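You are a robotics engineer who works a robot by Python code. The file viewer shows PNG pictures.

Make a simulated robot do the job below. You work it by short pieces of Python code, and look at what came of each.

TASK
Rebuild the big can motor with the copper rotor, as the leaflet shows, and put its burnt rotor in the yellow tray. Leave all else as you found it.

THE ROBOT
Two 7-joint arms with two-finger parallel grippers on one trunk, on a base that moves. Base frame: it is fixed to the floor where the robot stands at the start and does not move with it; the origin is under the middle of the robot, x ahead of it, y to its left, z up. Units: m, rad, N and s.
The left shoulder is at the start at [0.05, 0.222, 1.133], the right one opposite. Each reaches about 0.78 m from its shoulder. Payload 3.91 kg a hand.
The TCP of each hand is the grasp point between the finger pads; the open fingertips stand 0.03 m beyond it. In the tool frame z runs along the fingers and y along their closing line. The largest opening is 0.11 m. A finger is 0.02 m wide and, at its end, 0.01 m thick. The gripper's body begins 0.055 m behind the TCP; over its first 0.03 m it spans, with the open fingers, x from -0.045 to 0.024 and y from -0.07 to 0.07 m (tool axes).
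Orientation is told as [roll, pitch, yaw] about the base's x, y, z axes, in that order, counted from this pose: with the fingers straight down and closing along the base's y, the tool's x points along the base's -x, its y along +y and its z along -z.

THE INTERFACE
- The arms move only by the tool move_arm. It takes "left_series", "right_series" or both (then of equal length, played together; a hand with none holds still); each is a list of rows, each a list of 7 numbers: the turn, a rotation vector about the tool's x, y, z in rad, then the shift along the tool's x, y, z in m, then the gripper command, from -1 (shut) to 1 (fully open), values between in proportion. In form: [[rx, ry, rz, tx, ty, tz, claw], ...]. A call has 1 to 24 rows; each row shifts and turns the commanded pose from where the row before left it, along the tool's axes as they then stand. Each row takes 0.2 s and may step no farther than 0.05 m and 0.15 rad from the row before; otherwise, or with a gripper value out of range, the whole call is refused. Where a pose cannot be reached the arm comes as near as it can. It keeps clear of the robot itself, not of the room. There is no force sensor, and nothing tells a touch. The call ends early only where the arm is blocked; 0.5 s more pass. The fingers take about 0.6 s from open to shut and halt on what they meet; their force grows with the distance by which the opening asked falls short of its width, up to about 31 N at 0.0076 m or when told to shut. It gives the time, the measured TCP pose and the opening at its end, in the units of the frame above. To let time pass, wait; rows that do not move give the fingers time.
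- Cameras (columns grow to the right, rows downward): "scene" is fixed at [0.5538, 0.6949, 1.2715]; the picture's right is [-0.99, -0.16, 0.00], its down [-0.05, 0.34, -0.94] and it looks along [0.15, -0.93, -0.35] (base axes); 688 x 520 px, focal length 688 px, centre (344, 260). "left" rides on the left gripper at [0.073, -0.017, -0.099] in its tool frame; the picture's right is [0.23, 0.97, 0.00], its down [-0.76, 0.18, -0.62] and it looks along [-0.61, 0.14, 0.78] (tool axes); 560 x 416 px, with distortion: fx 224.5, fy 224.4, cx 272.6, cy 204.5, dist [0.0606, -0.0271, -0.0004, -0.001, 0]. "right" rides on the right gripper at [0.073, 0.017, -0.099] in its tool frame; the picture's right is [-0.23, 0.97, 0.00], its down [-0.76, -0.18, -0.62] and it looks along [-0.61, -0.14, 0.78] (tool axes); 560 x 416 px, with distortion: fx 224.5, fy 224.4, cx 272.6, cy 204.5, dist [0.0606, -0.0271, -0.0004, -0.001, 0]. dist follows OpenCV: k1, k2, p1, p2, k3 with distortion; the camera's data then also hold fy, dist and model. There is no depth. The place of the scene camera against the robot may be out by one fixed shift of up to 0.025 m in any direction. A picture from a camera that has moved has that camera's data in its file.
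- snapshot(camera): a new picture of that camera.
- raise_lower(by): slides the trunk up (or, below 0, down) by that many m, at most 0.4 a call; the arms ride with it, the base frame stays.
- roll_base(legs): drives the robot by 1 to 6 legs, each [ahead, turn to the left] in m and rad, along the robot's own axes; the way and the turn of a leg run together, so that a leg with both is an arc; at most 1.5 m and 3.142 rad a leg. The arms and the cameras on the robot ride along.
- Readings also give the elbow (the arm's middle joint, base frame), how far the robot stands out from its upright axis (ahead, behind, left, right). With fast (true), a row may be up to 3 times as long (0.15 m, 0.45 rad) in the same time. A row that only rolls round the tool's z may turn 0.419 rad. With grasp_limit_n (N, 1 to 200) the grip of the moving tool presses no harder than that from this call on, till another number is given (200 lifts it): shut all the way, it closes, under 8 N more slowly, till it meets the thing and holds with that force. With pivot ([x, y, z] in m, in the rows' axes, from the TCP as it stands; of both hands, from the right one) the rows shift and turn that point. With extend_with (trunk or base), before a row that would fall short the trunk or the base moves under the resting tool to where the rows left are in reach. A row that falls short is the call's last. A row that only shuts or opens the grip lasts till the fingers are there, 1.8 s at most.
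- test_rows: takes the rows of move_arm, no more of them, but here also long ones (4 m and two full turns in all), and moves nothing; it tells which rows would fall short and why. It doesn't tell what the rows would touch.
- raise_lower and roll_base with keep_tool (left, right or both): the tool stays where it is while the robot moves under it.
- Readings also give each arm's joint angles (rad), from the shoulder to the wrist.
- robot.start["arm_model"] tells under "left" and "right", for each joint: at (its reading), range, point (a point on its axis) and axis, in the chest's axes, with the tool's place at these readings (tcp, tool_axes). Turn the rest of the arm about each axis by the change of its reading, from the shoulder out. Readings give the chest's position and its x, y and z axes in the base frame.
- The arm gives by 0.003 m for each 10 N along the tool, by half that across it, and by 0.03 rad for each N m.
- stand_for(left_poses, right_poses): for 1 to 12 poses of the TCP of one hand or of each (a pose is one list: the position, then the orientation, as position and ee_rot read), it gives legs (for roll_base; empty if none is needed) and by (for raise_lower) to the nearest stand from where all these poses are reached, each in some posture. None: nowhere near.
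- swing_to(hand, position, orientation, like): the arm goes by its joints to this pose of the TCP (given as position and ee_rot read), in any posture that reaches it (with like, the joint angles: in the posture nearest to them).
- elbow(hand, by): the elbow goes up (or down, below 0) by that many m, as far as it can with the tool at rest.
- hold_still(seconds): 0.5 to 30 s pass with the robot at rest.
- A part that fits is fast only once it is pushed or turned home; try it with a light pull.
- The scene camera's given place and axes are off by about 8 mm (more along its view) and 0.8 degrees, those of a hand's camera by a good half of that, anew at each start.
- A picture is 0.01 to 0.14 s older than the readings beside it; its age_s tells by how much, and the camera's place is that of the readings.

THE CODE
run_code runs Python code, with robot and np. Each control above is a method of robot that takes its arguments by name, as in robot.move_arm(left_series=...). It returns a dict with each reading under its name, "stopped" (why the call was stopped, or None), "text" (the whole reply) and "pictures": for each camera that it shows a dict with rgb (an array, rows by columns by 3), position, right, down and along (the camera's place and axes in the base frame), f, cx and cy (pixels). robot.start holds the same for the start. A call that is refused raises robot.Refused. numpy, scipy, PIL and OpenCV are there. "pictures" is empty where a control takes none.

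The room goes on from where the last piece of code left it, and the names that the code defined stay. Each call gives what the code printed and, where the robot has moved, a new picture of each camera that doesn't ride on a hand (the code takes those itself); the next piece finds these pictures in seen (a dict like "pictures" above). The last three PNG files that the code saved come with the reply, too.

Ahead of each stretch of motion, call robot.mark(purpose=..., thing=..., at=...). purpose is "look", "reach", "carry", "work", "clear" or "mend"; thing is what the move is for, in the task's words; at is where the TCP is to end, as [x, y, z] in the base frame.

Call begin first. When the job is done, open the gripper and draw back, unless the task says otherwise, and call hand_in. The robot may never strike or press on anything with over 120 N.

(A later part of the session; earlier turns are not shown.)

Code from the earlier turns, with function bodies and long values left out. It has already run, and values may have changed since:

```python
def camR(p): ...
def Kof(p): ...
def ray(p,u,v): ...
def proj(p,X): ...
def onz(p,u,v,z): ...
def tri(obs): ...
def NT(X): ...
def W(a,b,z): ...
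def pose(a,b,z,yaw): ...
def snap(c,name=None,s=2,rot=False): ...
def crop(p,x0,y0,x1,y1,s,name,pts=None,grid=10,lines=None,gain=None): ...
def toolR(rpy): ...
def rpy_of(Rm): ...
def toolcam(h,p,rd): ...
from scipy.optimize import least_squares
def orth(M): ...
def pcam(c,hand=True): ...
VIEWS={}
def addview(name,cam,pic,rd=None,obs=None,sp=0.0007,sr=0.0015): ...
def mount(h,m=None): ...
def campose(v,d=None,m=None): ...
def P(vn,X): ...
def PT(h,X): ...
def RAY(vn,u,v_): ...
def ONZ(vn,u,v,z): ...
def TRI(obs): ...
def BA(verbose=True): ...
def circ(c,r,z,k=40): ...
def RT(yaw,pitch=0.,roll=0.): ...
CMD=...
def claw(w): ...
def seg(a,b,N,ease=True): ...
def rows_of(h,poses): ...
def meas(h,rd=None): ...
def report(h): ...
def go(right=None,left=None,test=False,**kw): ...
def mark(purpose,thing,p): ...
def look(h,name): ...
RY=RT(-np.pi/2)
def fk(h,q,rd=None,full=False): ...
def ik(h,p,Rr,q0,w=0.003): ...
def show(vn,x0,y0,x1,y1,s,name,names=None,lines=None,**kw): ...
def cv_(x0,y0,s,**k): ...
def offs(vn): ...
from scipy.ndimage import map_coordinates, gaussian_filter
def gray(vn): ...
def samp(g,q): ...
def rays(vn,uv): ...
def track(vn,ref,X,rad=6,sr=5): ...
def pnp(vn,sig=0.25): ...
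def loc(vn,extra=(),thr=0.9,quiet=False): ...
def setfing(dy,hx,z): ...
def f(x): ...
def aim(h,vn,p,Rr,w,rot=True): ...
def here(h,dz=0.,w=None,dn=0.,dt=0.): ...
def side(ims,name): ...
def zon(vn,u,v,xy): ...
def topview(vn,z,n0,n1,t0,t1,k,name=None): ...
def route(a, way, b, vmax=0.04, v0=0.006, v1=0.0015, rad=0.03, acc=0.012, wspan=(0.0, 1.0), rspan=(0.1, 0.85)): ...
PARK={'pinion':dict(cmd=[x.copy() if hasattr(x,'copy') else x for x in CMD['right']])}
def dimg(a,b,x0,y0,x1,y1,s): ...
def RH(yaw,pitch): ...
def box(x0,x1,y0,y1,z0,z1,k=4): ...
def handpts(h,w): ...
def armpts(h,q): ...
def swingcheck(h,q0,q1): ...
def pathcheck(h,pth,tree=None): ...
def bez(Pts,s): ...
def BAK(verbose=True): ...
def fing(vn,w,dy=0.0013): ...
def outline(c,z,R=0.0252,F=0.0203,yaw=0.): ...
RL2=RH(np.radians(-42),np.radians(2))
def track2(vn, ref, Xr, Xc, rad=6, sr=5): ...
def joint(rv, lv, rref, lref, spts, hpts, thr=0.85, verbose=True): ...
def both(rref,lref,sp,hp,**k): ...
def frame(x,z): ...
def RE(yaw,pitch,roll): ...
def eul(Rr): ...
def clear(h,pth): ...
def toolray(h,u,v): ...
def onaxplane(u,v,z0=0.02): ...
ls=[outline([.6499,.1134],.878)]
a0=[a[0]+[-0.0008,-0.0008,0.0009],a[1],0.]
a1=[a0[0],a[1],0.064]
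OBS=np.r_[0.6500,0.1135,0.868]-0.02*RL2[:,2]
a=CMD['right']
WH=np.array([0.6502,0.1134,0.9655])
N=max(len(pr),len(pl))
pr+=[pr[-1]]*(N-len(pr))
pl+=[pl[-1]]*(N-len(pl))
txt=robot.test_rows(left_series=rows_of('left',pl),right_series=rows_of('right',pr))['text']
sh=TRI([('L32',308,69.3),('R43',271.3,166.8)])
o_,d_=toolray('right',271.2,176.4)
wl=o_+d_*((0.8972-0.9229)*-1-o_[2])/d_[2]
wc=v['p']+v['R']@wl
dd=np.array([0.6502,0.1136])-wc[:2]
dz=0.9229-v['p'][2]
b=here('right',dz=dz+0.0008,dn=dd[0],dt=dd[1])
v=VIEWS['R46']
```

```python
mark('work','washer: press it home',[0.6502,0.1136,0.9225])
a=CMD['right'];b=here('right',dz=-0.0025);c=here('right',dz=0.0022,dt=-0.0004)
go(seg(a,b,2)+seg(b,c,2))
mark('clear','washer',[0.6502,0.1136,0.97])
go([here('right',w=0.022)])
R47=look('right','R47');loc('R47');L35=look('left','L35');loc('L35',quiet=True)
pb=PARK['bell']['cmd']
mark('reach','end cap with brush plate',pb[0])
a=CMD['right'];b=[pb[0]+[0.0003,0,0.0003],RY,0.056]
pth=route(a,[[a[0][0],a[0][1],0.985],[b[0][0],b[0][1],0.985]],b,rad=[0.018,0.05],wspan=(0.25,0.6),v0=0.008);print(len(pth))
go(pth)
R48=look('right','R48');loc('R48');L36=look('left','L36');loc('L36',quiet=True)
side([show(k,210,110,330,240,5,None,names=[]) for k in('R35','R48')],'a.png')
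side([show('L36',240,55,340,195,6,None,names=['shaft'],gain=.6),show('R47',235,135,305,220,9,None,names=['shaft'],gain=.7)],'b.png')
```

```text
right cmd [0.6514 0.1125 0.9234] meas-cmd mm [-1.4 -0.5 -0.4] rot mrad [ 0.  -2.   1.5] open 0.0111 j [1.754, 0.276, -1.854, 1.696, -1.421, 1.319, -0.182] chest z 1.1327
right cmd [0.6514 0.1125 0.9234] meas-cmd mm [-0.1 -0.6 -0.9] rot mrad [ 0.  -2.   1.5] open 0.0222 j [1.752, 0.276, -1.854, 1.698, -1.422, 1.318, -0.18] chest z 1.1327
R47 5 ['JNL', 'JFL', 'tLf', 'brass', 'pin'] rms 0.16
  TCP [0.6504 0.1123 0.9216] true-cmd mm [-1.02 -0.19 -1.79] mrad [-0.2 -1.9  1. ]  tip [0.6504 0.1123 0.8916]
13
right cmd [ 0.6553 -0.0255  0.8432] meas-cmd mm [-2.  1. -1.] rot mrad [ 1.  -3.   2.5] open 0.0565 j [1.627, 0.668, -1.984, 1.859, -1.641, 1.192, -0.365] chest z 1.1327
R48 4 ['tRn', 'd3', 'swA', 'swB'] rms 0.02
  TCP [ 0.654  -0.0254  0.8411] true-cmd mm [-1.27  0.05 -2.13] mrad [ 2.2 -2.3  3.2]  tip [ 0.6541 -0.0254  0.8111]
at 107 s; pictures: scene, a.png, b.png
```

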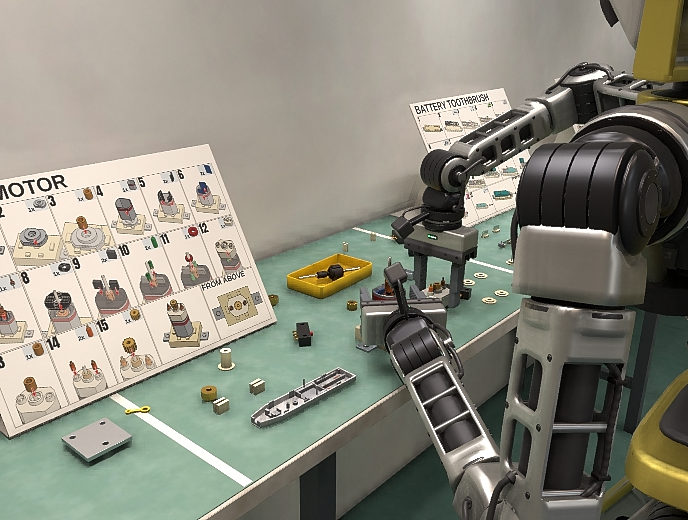

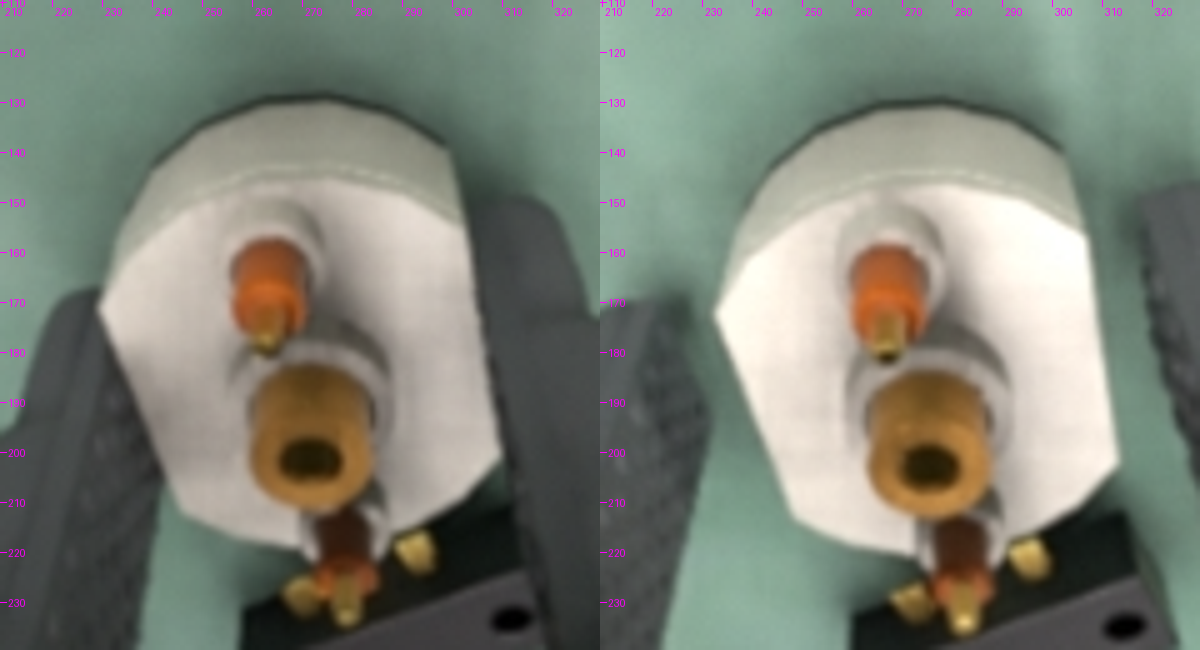

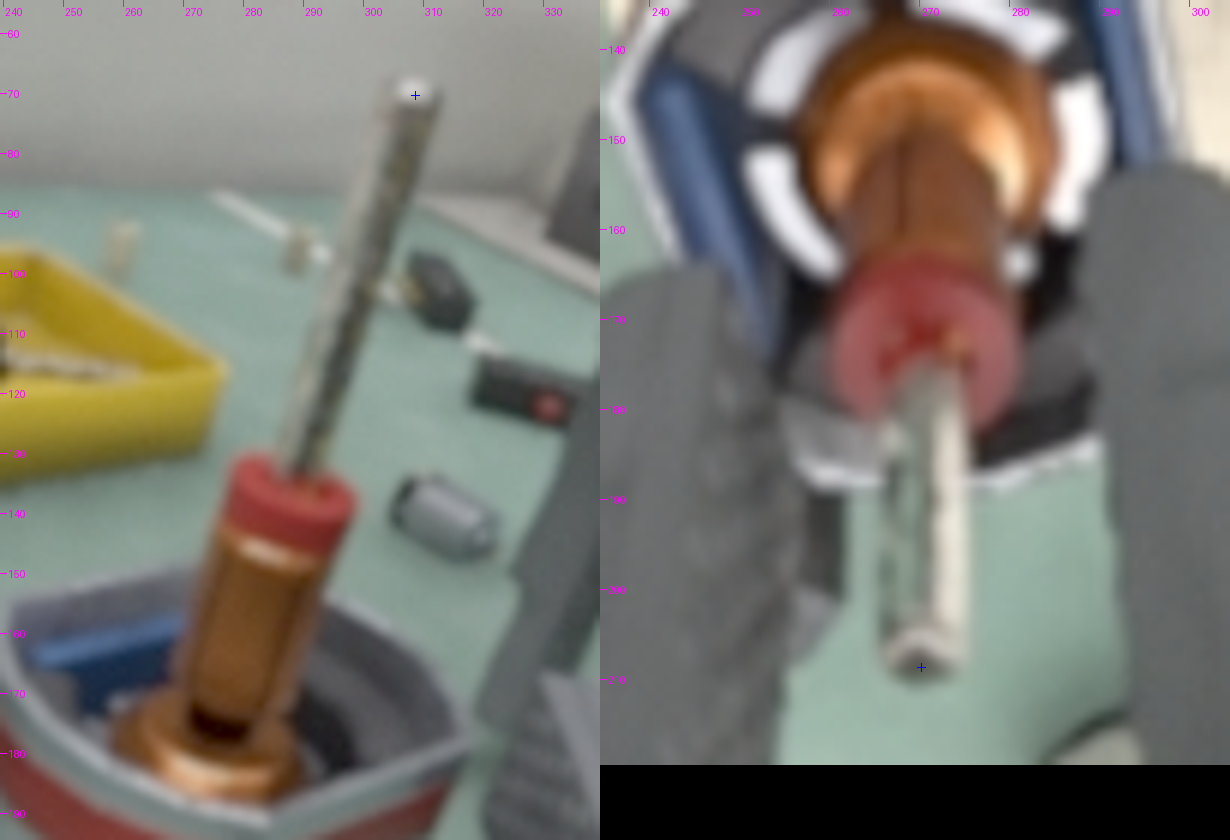

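```python
dd=VIEWS['R35']['p']-VIEWS['R48']['p'];print(dd)
b=here('right',dn=dd[0],dt=dd[1],dz=dd[2]+0.0002,w=0.046)
go(seg(CMD['right'],b,2)+[[b[0],b[1],0.]]*4)
R49=look('right','R49');loc('R49')
side([show(k,210,110,330,240,5,None,names=[]) for k in('R35','R49')],'a.png')
# the unit's pose in the hand, against the first grip
def inhand(vn,ref,pts):
    vr=VIEWS[ref];out=[]
    for u,v_ in pts:
        g0=gray(ref);g1=gray(vn);gx,gy=np.meshgrid(np.arange(-5,6.),np.arange(-5,6.));off=np.c_[gx.ravel(),gy.ravel()]
        T=samp(g0,off+[u,v_]);T=T-T.mean(0);T/=np.linalg.norm(T)
        def sc(s):
            I=samp(g1,off+[u,v_]+s);I=I-I.mean(0);return -float((I*T).sum()/np.linalg.norm(I))
        from scipy.optimize import minimize
        s0=min((sc(np.array([a,b])),a,b) for a in range(-3,4) for b in range(-3,4))[1:]
        m=minimize(sc,np.array(s0,float)+.01,method='Nelder-Mead',options=dict(initial_simplex=np.array(s0)+np.array([[0,0],[.5,0],[0,.5]]),xatol=.02));out.append([*m.x,-m.fun])
    return np.array(out)
UP=[(229.5,171),(262,130),(263,176),(271.5,201),(278.5,230),(309,201),(247,211)]
print(inhand('R49','R35',UP));print(inhand('R35','R33',UP))
```

```text
[ 0.0019 -0.0005  0.0013]
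right cmd [ 0.6572 -0.026   0.8447] meas-cmd mm [-1.4  0.3 -1.5] rot mrad [ 1.  -3.   2.5] open 0.0392 j [1.628, 0.67, -1.983, 1.855, -1.635, 1.196, -0.372] chest z 1.1327
R49 3 ['tRn', 'swA', 'swB'] rms 0.04
  TCP [ 0.6554 -0.0265  0.8429] true-cmd mm [-1.73 -0.52 -1.85] mrad [ 2.8 -2.8  2.9]  tip [ 0.6555 -0.0264  0.8129]
[[-0.3481 -0.0414  0.999 ]
 [-0.2398 -0.2649  0.9874]
 [-0.0243 -0.2641  0.9672]
 [-0.5881 -0.2188  0.9876]
 [-0.0183  0.2696  0.9577]
 [ 0.0408 -0.062   0.9988]
 [-0.138   0.4739  0.9975]]
[[-0.0216  0.001   0.9988]
 [-3.4465  2.5073  0.9429]
 [-0.0623 -0.0394  0.9582]
 [-0.8872 -0.1928  0.9721]
 [-0.3891 -7.6872  0.5499]
 [-1.6863 -8.4851  0.9847]
 [-0.3736 -0.3764  0.9538]]
at 108 s; pictures: scene, a.png
```

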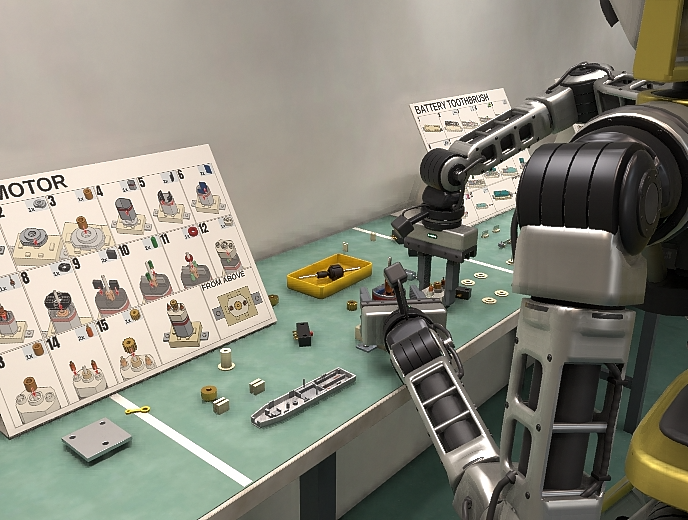

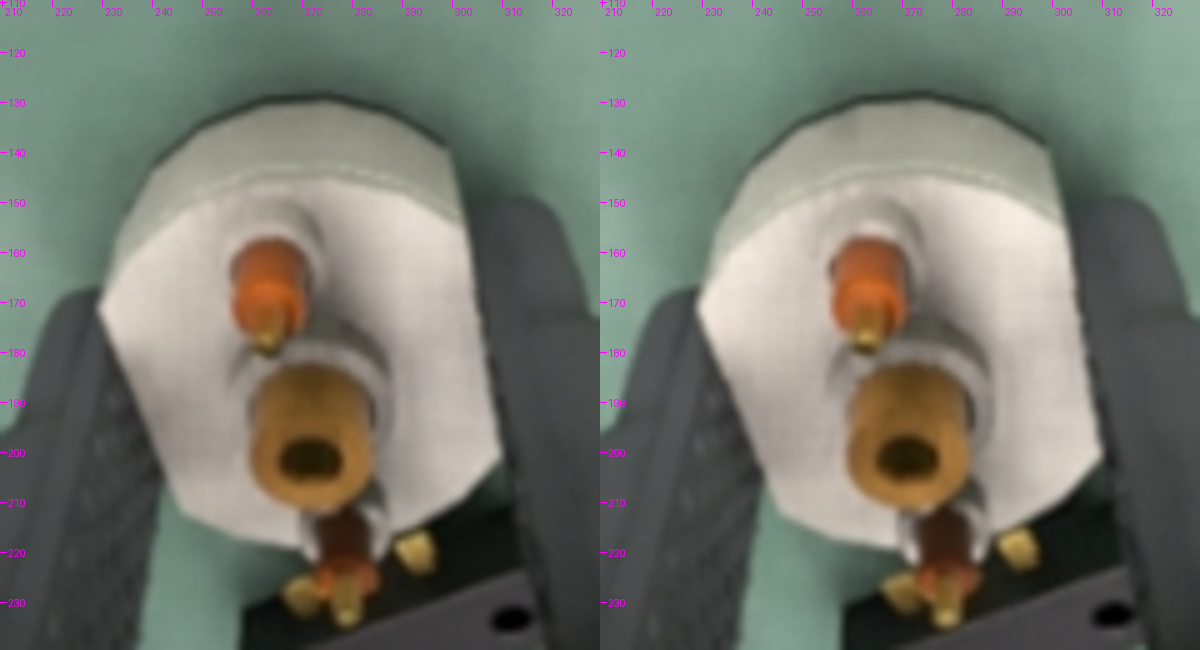

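```python
T1=np.array([0.6499,0.1136,0.956])
mark('carry','end cap with brush plate: put it on the can',[0.6499,0.1136,0.916])
a=CMD['right'];b=[T1-np.array([-0.0005,-0.0003,-0.001]),RY,0.]
pth=route(a,[[a[0][0],a[0][1],1.0],[b[0][0],b[0][1],1.003]],b,rad=[0.05,0.018],v0=0.008,v1=0.001);print(len(pth),np.array([x[0] for x in pth[-8:]]))
go(pth)
R50=look('right','R50');loc('R50');L37=look('left','L37');loc('L37')
side([show('L37',200,0,370,220,4.6,None,names=['shaft'],gain=.5,lines=ls),show('R50',210,70,330,230,5.5,None,names=['shaft'],gain=.7,lines=ls)],'a.png')
```

```text
14 [[0.654  0.0403 1.0014]
 [0.6522 0.0772 1.0022]
 [0.6505 0.1116 0.9955]
 [0.6504 0.1139 0.9743]
 [0.6504 0.1139 0.9644]
 [0.6504 0.1139 0.96  ]
 [0.6504 0.1139 0.9579]
 [0.6504 0.1139 0.957 ]]
right cmd [0.6504 0.1139 0.957 ] meas-cmd mm [ 1.   0.1 -0.2] rot mrad [ 1.  -3.   2.5] open 0.0392 j [1.815, 0.278, -1.819, 1.696, -1.356, 1.365, -0.192] chest z 1.1329
R50 7 ['JNL', 'JFL', 'tLf', 'd3', 'swA', 'brass', 'pin'] rms 0.12
  TCP [0.65   0.114  0.9552] true-cmd mm [-0.45  0.05 -1.85] mrad [ 2.  -2.   2.8]  tip [0.65   0.114  0.9252]
L37 11 ['JNR', 'd1', 'd2', 'd3', 'd4', 'swA', 'swB', 'swC', 'swD', 'cube', 'nut2'] rms 0.07
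  TCP [0.6354 0.1257 0.8693] true-cmd mm [ 0.22 -1.17  0.59] mrad [-4.3 -0.6 -0.8]  tip [0.6576 0.1056 0.8683]
at 111 s; pictures: scene, a.png
```

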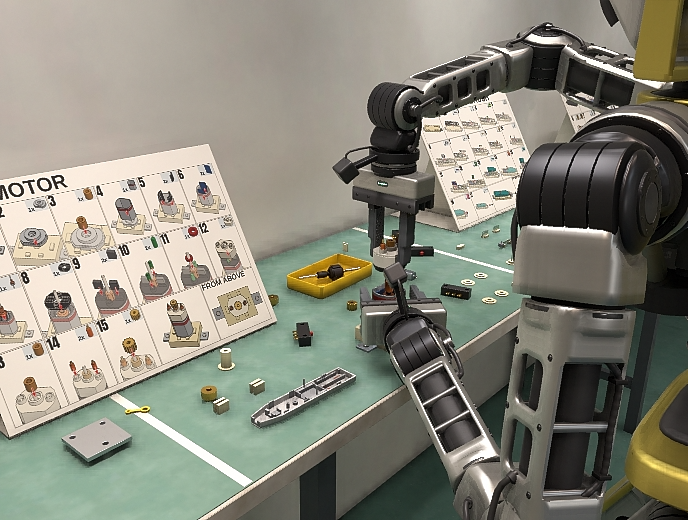

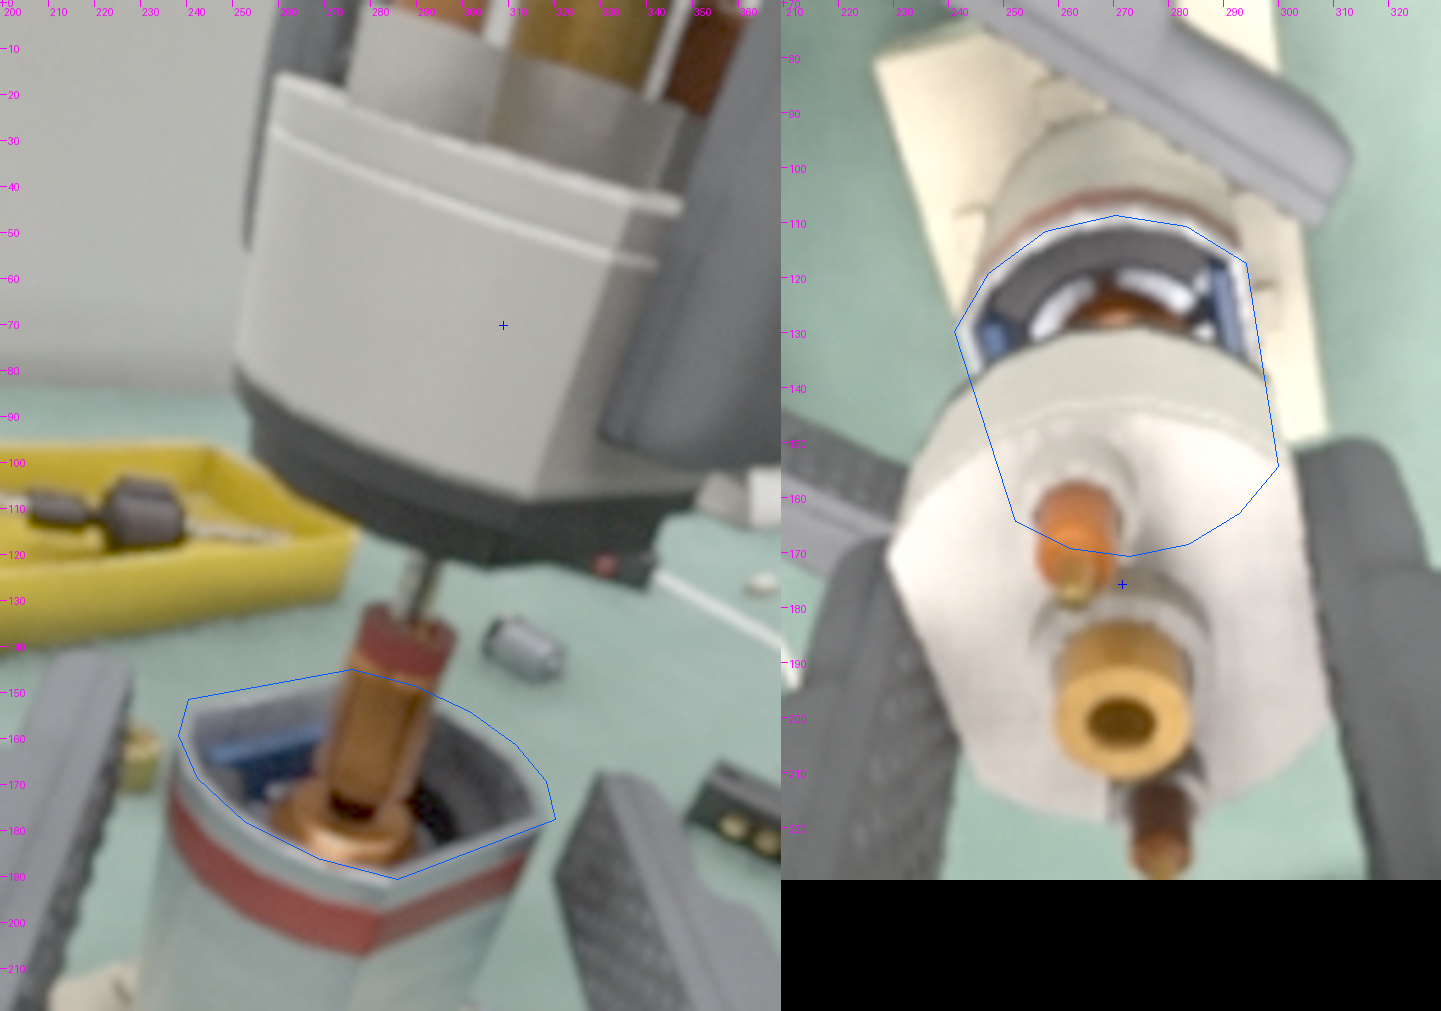

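```python
def edgeobs(vn,poly,segs,feat,mode,sr=3.0,step=0.002,trim=0.15):
    g=gray(vn);out=[]
    F={'red':g[...,0]-.5*(g[...,1]+g[...,2]),'lum':g.mean(2)}[feat]
    for s in segs:
        i,a,b=(s,trim,1-trim) if np.isscalar(s) else s
        A,B=poly[i],poly[i+1];k=max(3,int(np.linalg.norm(B-A)*(b-a)/step))
        for f in np.linspace(a,b,k):
            X=A+f*(B-A);u=P(vn,X)[0];tg=P(vn,X+1e-4*(B-A)/np.linalg.norm(B-A))[0]-u;tg/=np.linalg.norm(tg);nr=np.array([-tg[1],tg[0]])
            if nr[1]<0: nr=-nr
            ss=np.arange(-sr-1,sr+1.01,0.1);pr=np.mean([map_coordinates(F,[(u[1]+ss*nr[1]+j*tg[1]),(u[0]+ss*nr[0]+j*tg[0])],order=3,mode='nearest') for j in(-1,0,1)],0)
            val={'up':np.gradient(pr),'down':-np.gradient(pr),'ridge':pr,'abs':abs(np.gradient(pr))}[mode][10:-10];j=val.argmax()
            if 0<j<len(val)-1: out.append((vn,i,f,u+ss[10+j]*nr,nr))
    return out
def fitpoly(items,x0,free,verbose=True):
    # x: cn,ct,yaw,dz ; items: (view,z,dR,segs,feat,mode)
    x=np.array(x0,float)
    for it in range(2):
        O=[]
        for vn,z,dR,segs,feat,mode in items:
            O+=[(z,dR,o) for o in edgeobs(vn,outline(x[:2],z+x[3],.0252+dR,.0203+dR,x[2]),segs,feat,mode,sr=3 if it==0 else 1.8)]
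        def f(y):
            xx=x.copy();xx[free]=y;r=[]
            for z,dR,(vn,i,fr,u,nr) in O:
                pl=outline(xx[:2],z+xx[3],.0252+dR,.0203+dR,xx[2]);r.append((P(vn,pl[i]+fr*(pl[i+1]-pl[i]))[0]-u)@nr)
            return np.array(r)
        s=least_squares(f,x[free],x_scale=1e-3,loss='soft_l1',f_scale=.3);x[free]=s.x
    if verbose: print('fit',x.round(5),'n',len(O),'rms',np.sqrt((s.fun**2).mean()).round(2))
    return x
def canfit(lv,rv=None,near=(11,0.5,0.95)):
    it=[(lv,.8737,0,[0,1,2,near],'red','up'),(lv,.8666,0,[0,1,2,near],'red','down')]
    if rv: it+=[(rv,.8702,0,[0,1,2],'red','ridge')]
    return fitpoly(it,[.65,.1135,0,0],[0,1,2] )
def bellfit(lv,dz,rv=None):
    it=[(lv,.8805,0,[0,1,2,3,(11,0.72,0.97)],'lum','down')]
    if rv: it+=[(rv,.901,0,[(11,.1,.9),(5,.1,.9),6,9,10],'lum','abs')]
    return fitpoly(it,[.65,.1135,0,dz],[0,1,2,3])
for lv,rv,dz in[('L5','R22',0),('Lb27','R27',.001),('L7','R24',.0043),('L14','R33',.0414),('L37','R50',.039)]:
    print(lv,VIEWS[rv]['p'],(offs(rv)[1]*1e3).round(1));c=canfit(lv);c2=canfit(lv,rv);b=bellfit(lv,dz,rv)
```

```text
L5 [0.6496 0.1133 0.9161] [0.2 0.8 3.7]
fit [ 0.6492  0.1137 -0.0327  0.    ] n 30 rms 0.41
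fit [ 0.6492  0.1134 -0.0308  0.    ] n 39 rms 0.58
fit [ 0.6493  0.1132 -0.0105 -0.0002] n 45 rms 0.3
Lb27 [0.6497 0.1131 0.9171] [0.7 0.5 3.7]
fit [ 0.6492  0.1136 -0.043   0.    ] n 30 rms 0.3
fit [ 0.6492  0.1134 -0.0426  0.    ] n 39 rms 0.54
fit [ 0.6495  0.113  -0.0094  0.0008] n 44 rms 0.36
L7 [0.6502 0.1138 0.9205] [ 1.4 -4.   3.9]
fit [ 0.6494  0.1137 -0.0235  0.    ] n 30 rms 0.32
fit [ 0.6494  0.1135 -0.0175  0.    ] n 39 rms 0.5
fit [ 0.6501  0.1138 -0.0134  0.0043] n 46 rms 0.48
L14 [0.6496 0.1131 0.9575] [ 0.8 -0.4  3.5]
fit [ 0.65    0.1135 -0.0142  0.    ] n 30 rms 0.36
fit [ 0.6499  0.1134 -0.0197  0.    ] n 38 rms 0.43
fit [ 0.6493  0.1128 -0.0019  0.0411] n 44 rms 0.33
L37 [0.65   0.114  0.9552] [ 2.  -2.   2.8]
fit [ 0.6496  0.1143 -0.0211  0.    ] n 30 rms 0.32
fit [ 0.6496  0.1142 -0.0278  0.    ] n 38 rms 0.4
fit [ 0.6497  0.1141 -0.0041  0.0396] n 44 rms 0.37
at 111 s; pictures: none, as the robot has not moved
```

```python
for lv,rv,dz in[('L9','R28',0.001),('L10','R29',.001),('L12','R31',.008),('L13','R32',.024),('L15','R34',None),('L16','R37',None),('L32','R43',None),('L36','R47',None),('L37','R50',.039)]:
    print(lv,VIEWS[rv]['p'],(offs(rv)[1]*1e3).round(1));c=canfit(lv)
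    if dz is not None: b=bellfit(lv,dz,rv)
    if lv in('L13','L16','L32','L36','L37'):
        print('  rim',end=' ');fitpoly([(rv,.8778,-.0008,[0,1,2,3,4,(11,.1,.9),(5,.1,.5)] if lv in('L16','L32','L36') else [0,1,2,3,4,(11,.75,.95),(5,.05,.25)],'lum','ridge')],[.65,.1135,0,0],[0,1,2])
```

```text
L9 [0.65   0.1132 0.9171] [0.7 0.1 2.8]
fit [ 0.6492  0.1136 -0.0414  0.    ] n 30 rms 0.29
fit [ 0.6497  0.1128 -0.0069  0.0006] n 44 rms 0.29
L10 [0.6498 0.1133 0.917 ] [ 0.7 -1.2  1.1]
fit [ 0.6495  0.1144 -0.0277  0.    ] n 30 rms 0.28
fit [ 0.6496  0.1132 -0.0107  0.0006] n 44 rms 0.36
L12 [0.6503 0.1134 0.9242] [-0.6  0.7  3.2]
fit [ 0.6496  0.1138 -0.0163  0.    ] n 30 rms 0.38
fit [ 0.65    0.1132 -0.0074  0.008 ] n 45 rms 0.34
L13 [0.6487 0.1125 0.94  ] [-0.3  0.9  3.4]
fit [ 0.65    0.1135 -0.0158  0.    ] n 30 rms 0.35
fit [ 0.6484  0.1122 -0.0054  0.0236] n 44 rms 0.32
  rim fit [0.6502 0.1132 0.0354 0.    ] n 17 rms 0.3
L15 [ 0.6549 -0.026   0.8434] [0.2 1.  2.6]
fit [ 0.65    0.1134 -0.0189  0.    ] n 30 rms 0.37
L16 [0.6497 0.1134 0.937 ] [-1.6  2.2  3.5]
fit [ 0.65    0.1134 -0.0022  0.    ] n 30 rms 0.35
  rim fit [0.6502 0.1132 0.0224 0.    ] n 26 rms 0.41
L32 [0.6502 0.1133 0.9651] [-0.4 -2.2  3.1]
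fit [ 0.6497  0.1144 -0.0039  0.    ] n 30 rms 0.32
  rim fit [0.6502 0.114  0.0095 0.    ] n 28 rms 0.2
L36 [0.6504 0.1123 0.9216] [-0.2 -1.9  1. ]
fit [ 0.6497  0.1143 -0.0123  0.    ] n 30 rms 0.34
  rim fit [ 0.6505  0.1144 -0.0011  0.    ] n 23 rms 0.33
L37 [0.65   0.114  0.9552] [ 2.  -2.   2.8]
fit [ 0.6496  0.1143 -0.0211  0.    ] n 30 rms 0.32
fit [ 0.6497  0.1141 -0.0041  0.0396] n 44 rms 0.37
  rim fit [0.6502 0.1141 0.0298 0.    ] n 20 rms 0.27
at 111 s; pictures: none, as the robot has not moved
```

```python
print(TRI([('L36',308.5,69.6),('R47',270,207.8)]),TRI([('L36',288.3,135.5),('R47',270.5,174.5)]))
go(seg(CMD['right'],here('right',dz=-0.0145,dn=0.0002,dt=-0.0003),5))
R51=look('right','R51');loc('R51');L38=look('left','L38');loc('L38',quiet=True)
bellfit('L38',.0245,'R51');canfit('L38')
side([show('L38',200,0,370,220,4.6,None,names=['shaft'],gain=.5,lines=ls),show('R51',210,70,330,230,5.5,None,names=['shaft'],gain=.7,lines=ls)],'a.png')
```

```text
(array([0.6498, 0.1141, 0.9282]), [array([-0.4,  0.1]), array([-0.1,  0.2])]) (array([0.65  , 0.1141, 0.8967]), [array([-0.2,  0.1]), array([-0.1,  0.2])])
right cmd [0.6506 0.1136 0.9425] meas-cmd mm [ 0.9 -0.1 -1.5] rot mrad [ 1.  -3.   2.5] open 0.0392 j [1.791, 0.276, -1.838, 1.696, -1.384, 1.342, -0.188] chest z 1.1329
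R51 5 ['JNL', 'JFL', 'tLf', 'brass', 'pin'] rms 0.1
  TCP [0.6508 0.1133 0.9407] true-cmd mm [ 0.16 -0.34 -1.77] mrad [ 2.2 -3.3  3.3]  tip [0.6509 0.1133 0.9107]
fit [ 0.6505  0.1133 -0.0048  0.025 ] n 45 rms 0.32
fit [ 0.6498  0.1142 -0.0092  0.    ] n 30 rms 0.34
at 113 s; pictures: scene, a.png
```

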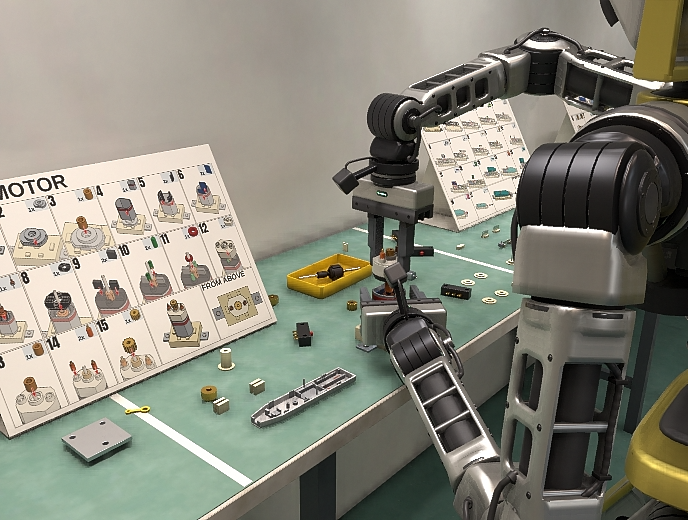

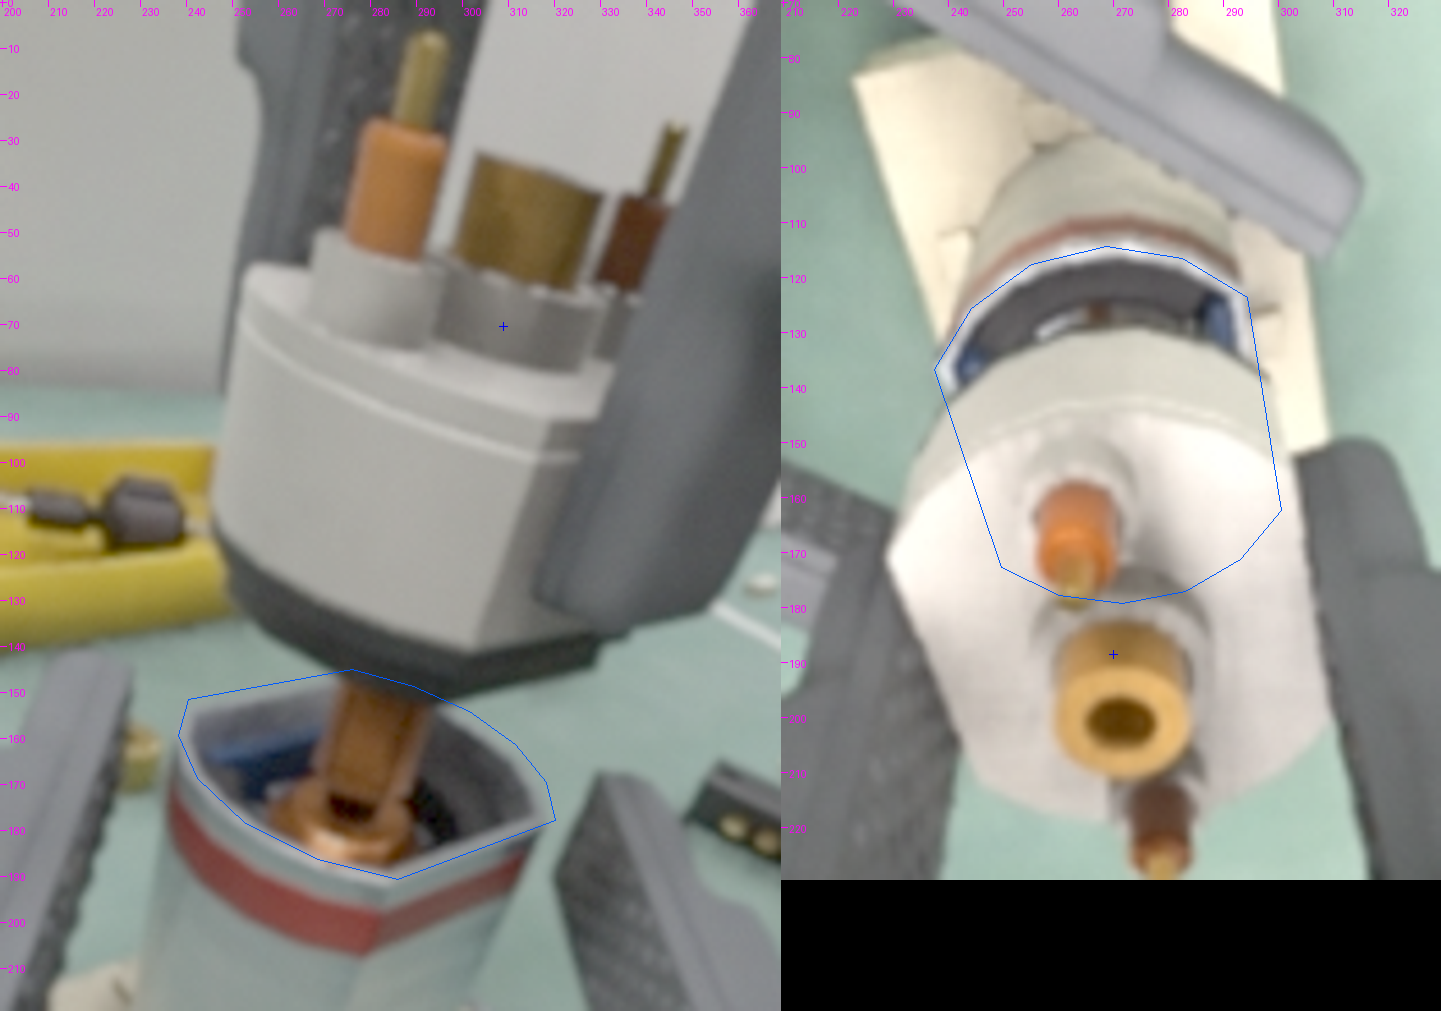

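```python
b=here('right',dz=-0.002,dn=-0.0007,dt=0.0006)
go([b]+seg(b,[b[0]-[0,0,.016],b[1],0.],6))
R52=look('right','R52');loc('R52');L39=look('left','L39');loc('L39',quiet=True)
bellfit('L39',.0068,'R52');canfit('L39')
side([show('L39',200,30,370,220,4.6,None,names=['shaft'],gain=.5),show('R52',210,80,330,240,5.5,None,names=['shaft'],gain=.7)],'a.png')
```

```text
right cmd [0.6499 0.1142 0.9245] meas-cmd mm [-0.4 -0.1 -0.7] rot mrad [ 0.  -2.   2.5] open 0.0392 j [1.761, 0.271, -1.859, 1.7, -1.417, 1.314, -0.176] chest z 1.1329
R52 5 ['JNL', 'JFL', 'tLf', 'brass', 'pin'] rms 0.07
  TCP [0.6495 0.1136 0.9229] true-cmd mm [-0.41 -0.59 -1.64] mrad [ 1.7 -1.2  2.7]  tip [0.6495 0.1137 0.8929]
fit [ 0.6492  0.1133 -0.0039  0.007 ] n 45 rms 0.32
fit [0.6498 0.1144 0.0005 0.    ] n 30 rms 0.37
at 115 s; pictures: scene, a.png
```

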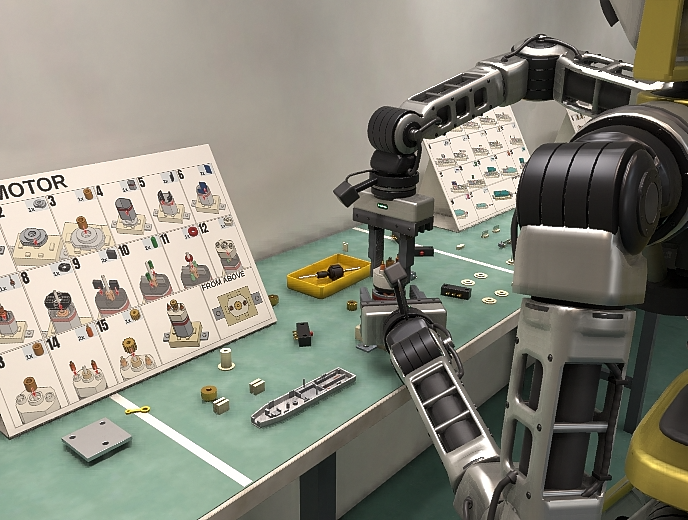

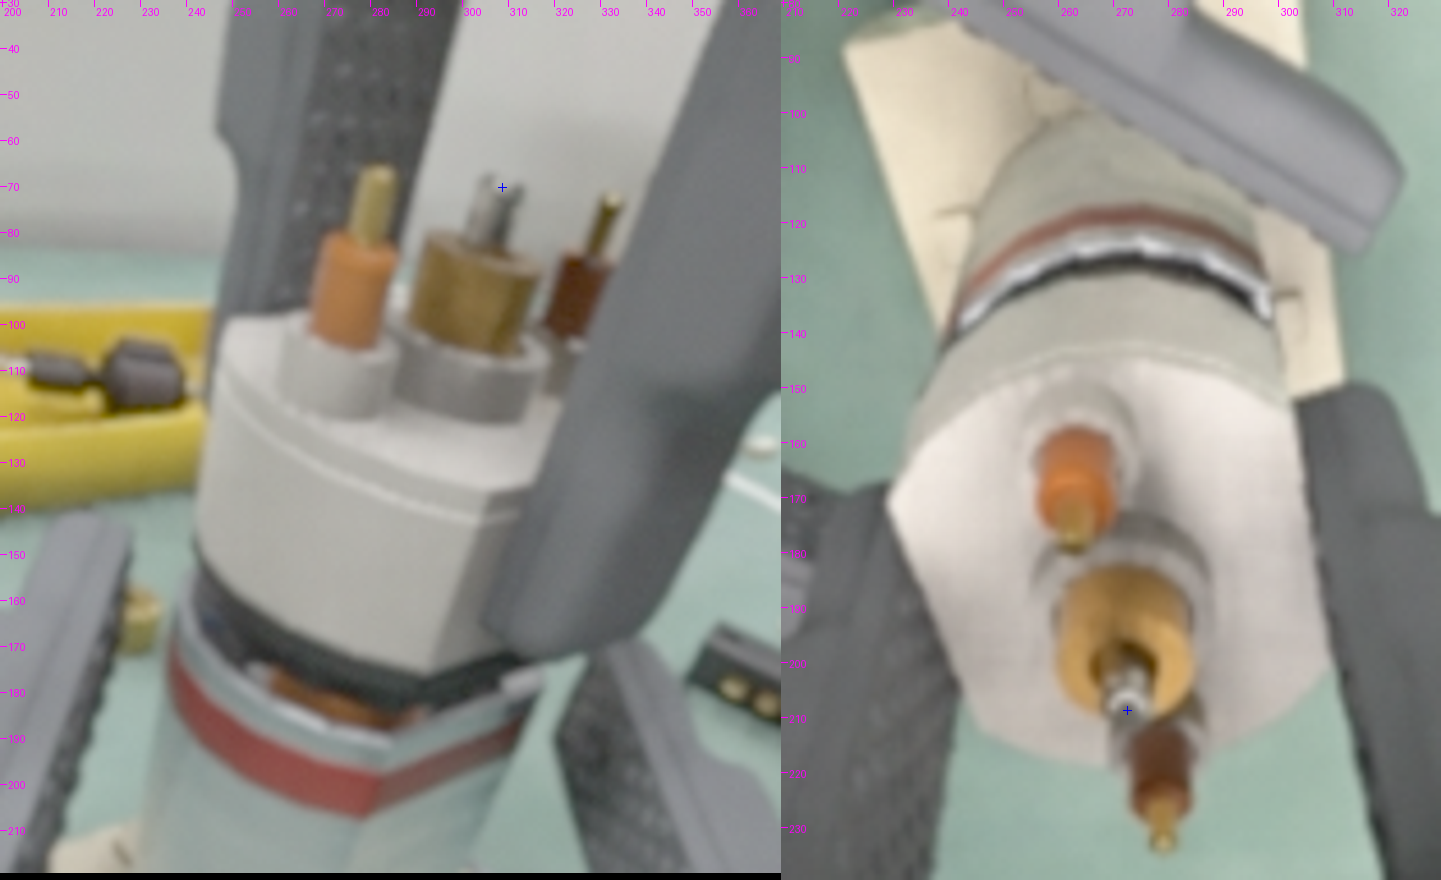

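```python
go(seg(CMD['right'],here('right',dz=-0.0015,dn=0.0006,dt=0.0004),2))
R53=look('right','R53');loc('R53');L40=look('left','L40');loc('L40',quiet=True)
bellfit('L40',.0053,'R53');canfit('L40')
side([show(k,215,100,325,170,6.4,None,names=[],gain=.7) for k in('R23','R53')],'a.png')
```

```text
right cmd [0.6505 0.1146 0.923 ] meas-cmd mm [-1.5  0.2 -2.3] rot mrad [ 0.  -2.   2.5] open 0.0392 j [1.758, 0.265, -1.859, 1.695, -1.419, 1.312, -0.176] chest z 1.1329
R53 5 ['JNL', 'JFL', 'tLf', 'brass', 'pin'] rms 0.05
  TCP [0.6492 0.1151 0.9213] true-cmd mm [-1.25  0.5  -1.73] mrad [ 0.9 -3.   3.8]  tip [0.6493 0.1151 0.8913]
fit [ 0.6491  0.1149 -0.0092  0.0058] n 44 rms 0.42
fit [ 0.6497  0.1143 -0.0162  0.    ] n 30 rms 0.33
at 115 s; pictures: scene, a.png
```

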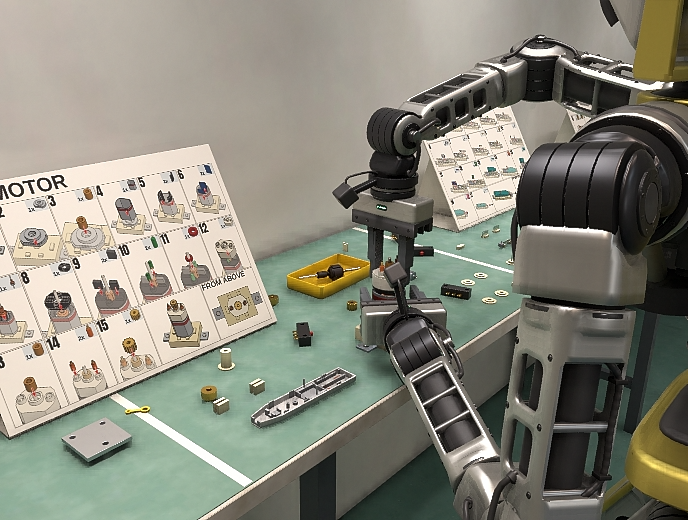

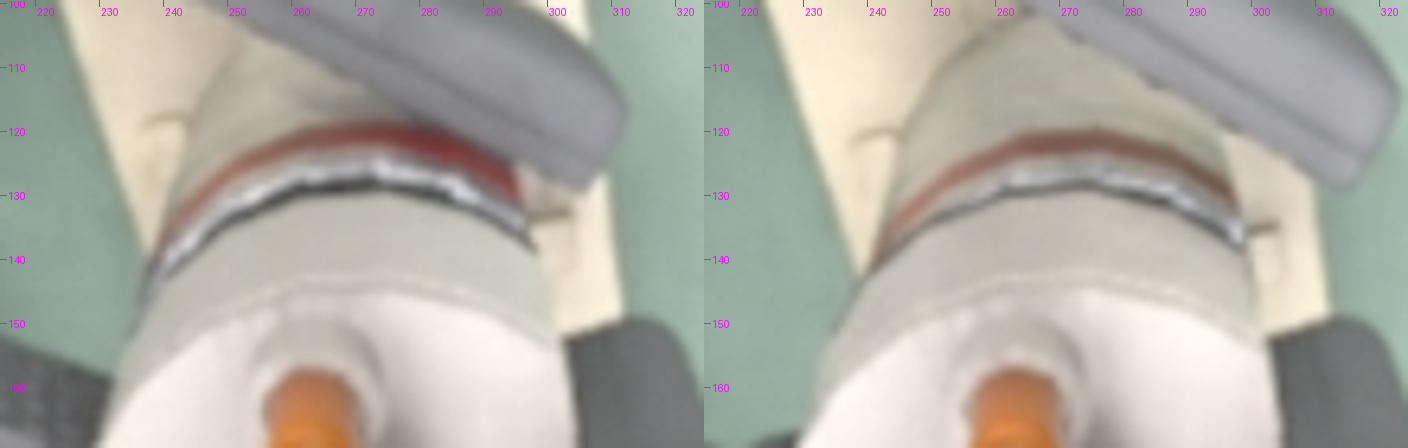

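```python
k_=[54]
def chk(dz):
    i=k_[0];k_[0]+=1;rn,ln='R%d'%i,'Lc%d'%i
    look('right',rn);VIEWS[rn]['ref']=False;loc(rn);look('left',ln);VIEWS[ln]['ref']=False;loc(ln,quiet=True)
    return rn,ln,bellfit(ln,dz,rn),canfit(ln)
go(seg(CMD['right'],here('right',dn=0.0009,dt=-0.0008),2))
rn,ln,bf,cf=chk(.0055)
side([show(k,215,100,325,170,6.4,None,names=[],gain=.7) for k in('R23',rn)],'a.png')
```

```text
right cmd [0.6514 0.1138 0.923 ] meas-cmd mm [-1.7  0.8 -1. ] rot mrad [ 0.  -2.   2.5] open 0.0392 j [1.756, 0.267, -1.861, 1.695, -1.419, 1.312, -0.18] chest z 1.1329
R54 5 ['JNL', 'JFL', 'tLf', 'brass', 'pin'] rms 0.08
  TCP [0.6501 0.1144 0.9212] true-cmd mm [-1.26  0.63 -1.8 ] mrad [ 1.1 -2.1  3.5]  tip [0.6502 0.1145 0.8912]
fit [ 0.6499  0.1142 -0.0054  0.0056] n 45 rms 0.41
fit [ 0.6498  0.1143 -0.0175  0.    ] n 30 rms 0.29
at 116 s; pictures: scene, a.png
```

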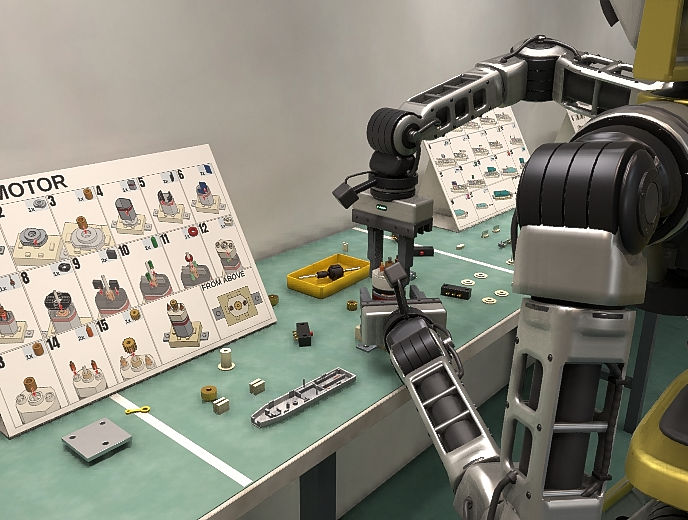

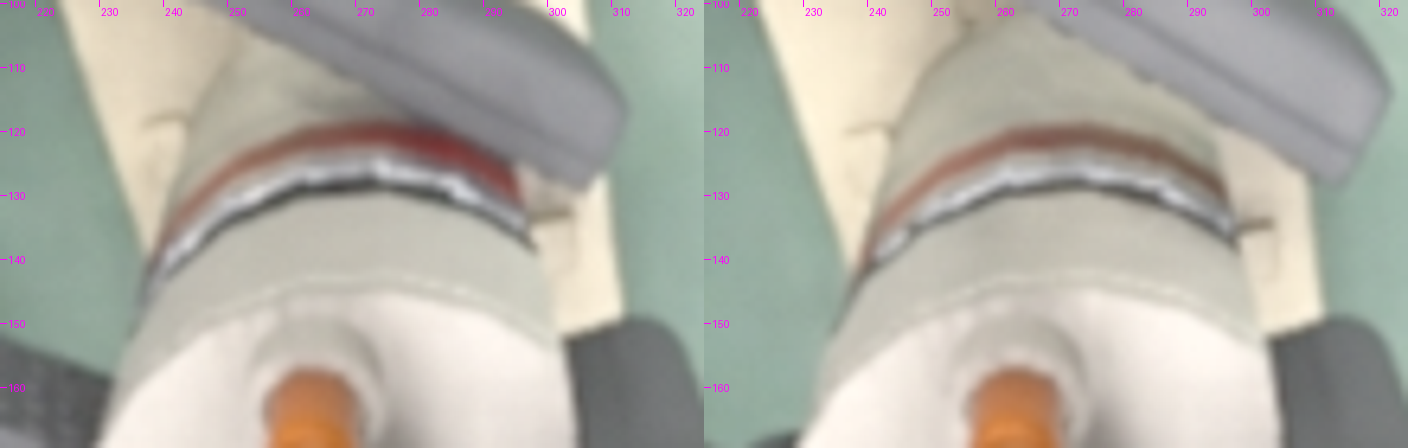

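```python
b=here('right',dz=-0.0005,dt=-0.0003,dn=0.0001)
go([b]+seg(b,[b[0]-[0,0,.003],b[1],0.],3,ease=False))
rn,ln,bf,cf=chk(.002)
side([show(ln,200,50,370,220,4.6,None,names=['shaft'],gain=.5),show(rn,210,80,330,240,5.5,None,names=['shaft'],gain=.7)],'a.png')
```

```text
right cmd [0.6515 0.1135 0.9195] meas-cmd mm [-0.4  0.2  0.3] rot mrad [ 1.  -6.   2.5] open 0.0392 j [1.754, 0.269, -1.862, 1.693, -1.424, 1.311, -0.18] chest z 1.133
R55 5 ['JNL', 'JFL', 'tLf', 'brass', 'pin'] rms 0.12
  TCP [0.6507 0.1134 0.9196] true-cmd mm [-0.81 -0.07  0.09] mrad [ 0.3 -5.3  1.3]  tip [0.6509 0.1134 0.8896]
fit [ 0.6504  0.1125 -0.0017  0.0032] n 39 rms 0.39
fit [ 0.6496  0.1144 -0.0244  0.    ] n 30 rms 0.27
at 117 s; pictures: scene, a.png
```

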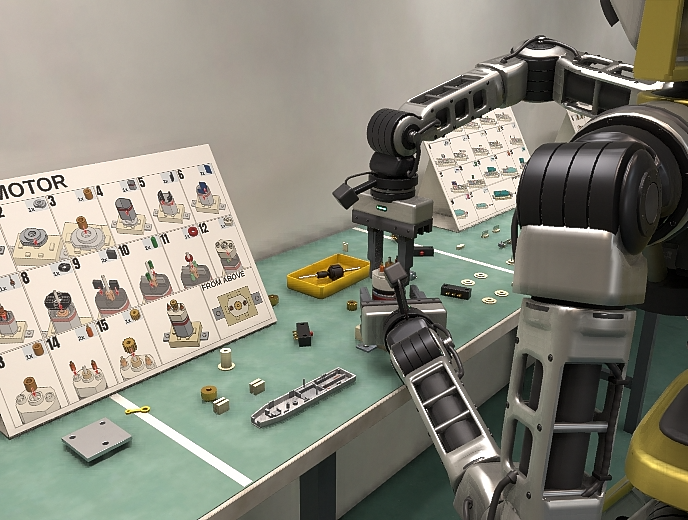

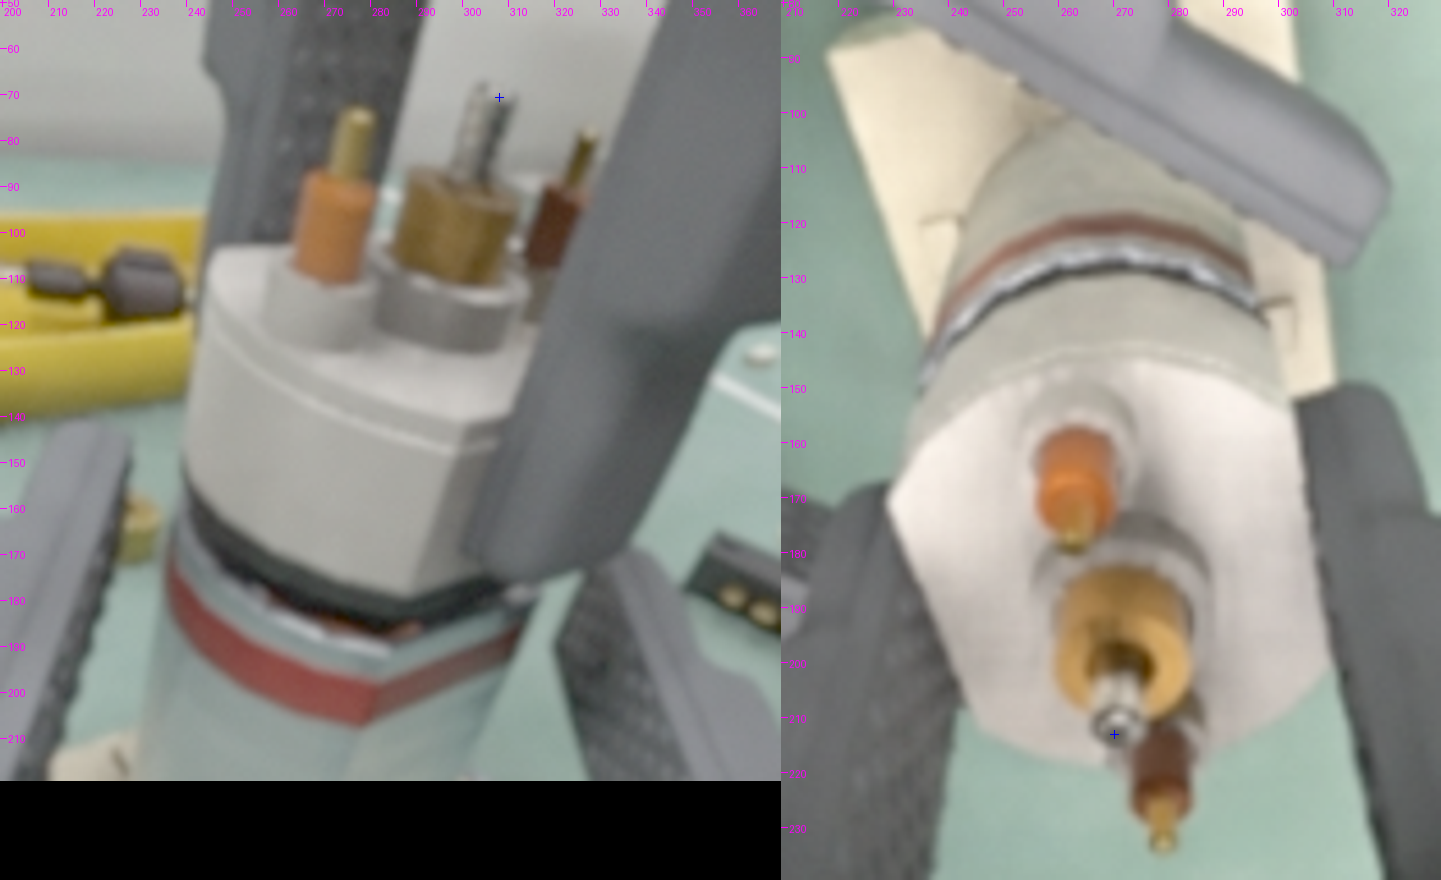

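```python
b=here('right',dz=0.0009)
go([b]+seg(b,[b[0]+[-0.0008,0.0007,0],b[1],0.],3,ease=False))
rn,ln,bf,cf=chk(.003)
side([show(ln,200,50,370,220,4.6,None,names=['shaft'],gain=.5),show(rn,210,80,330,240,5.5,None,names=['shaft'],gain=.7)],'a.png')
```

```text
right cmd [0.6507 0.1142 0.9204] meas-cmd mm [-1.4 -0.7 -1. ] rot mrad [ 2.  -4.   3.5] open 0.0392 j [1.752, 0.269, -1.862, 1.698, -1.426, 1.307, -0.176] chest z 1.1328
R56 5 ['JNL', 'JFL', 'tLf', 'brass', 'pin'] rms 0.07
  TCP [0.6497 0.1136 0.9188] true-cmd mm [-0.99 -0.59 -1.6 ] mrad [ 2.  -4.4  4. ]  tip [0.6498 0.1137 0.8888]
fit [ 0.6496  0.1135 -0.0051  0.0032] n 44 rms 0.39
fit [ 0.6495  0.1141 -0.0282  0.    ] n 30 rms 0.33
at 118 s; pictures: scene, a.png
```

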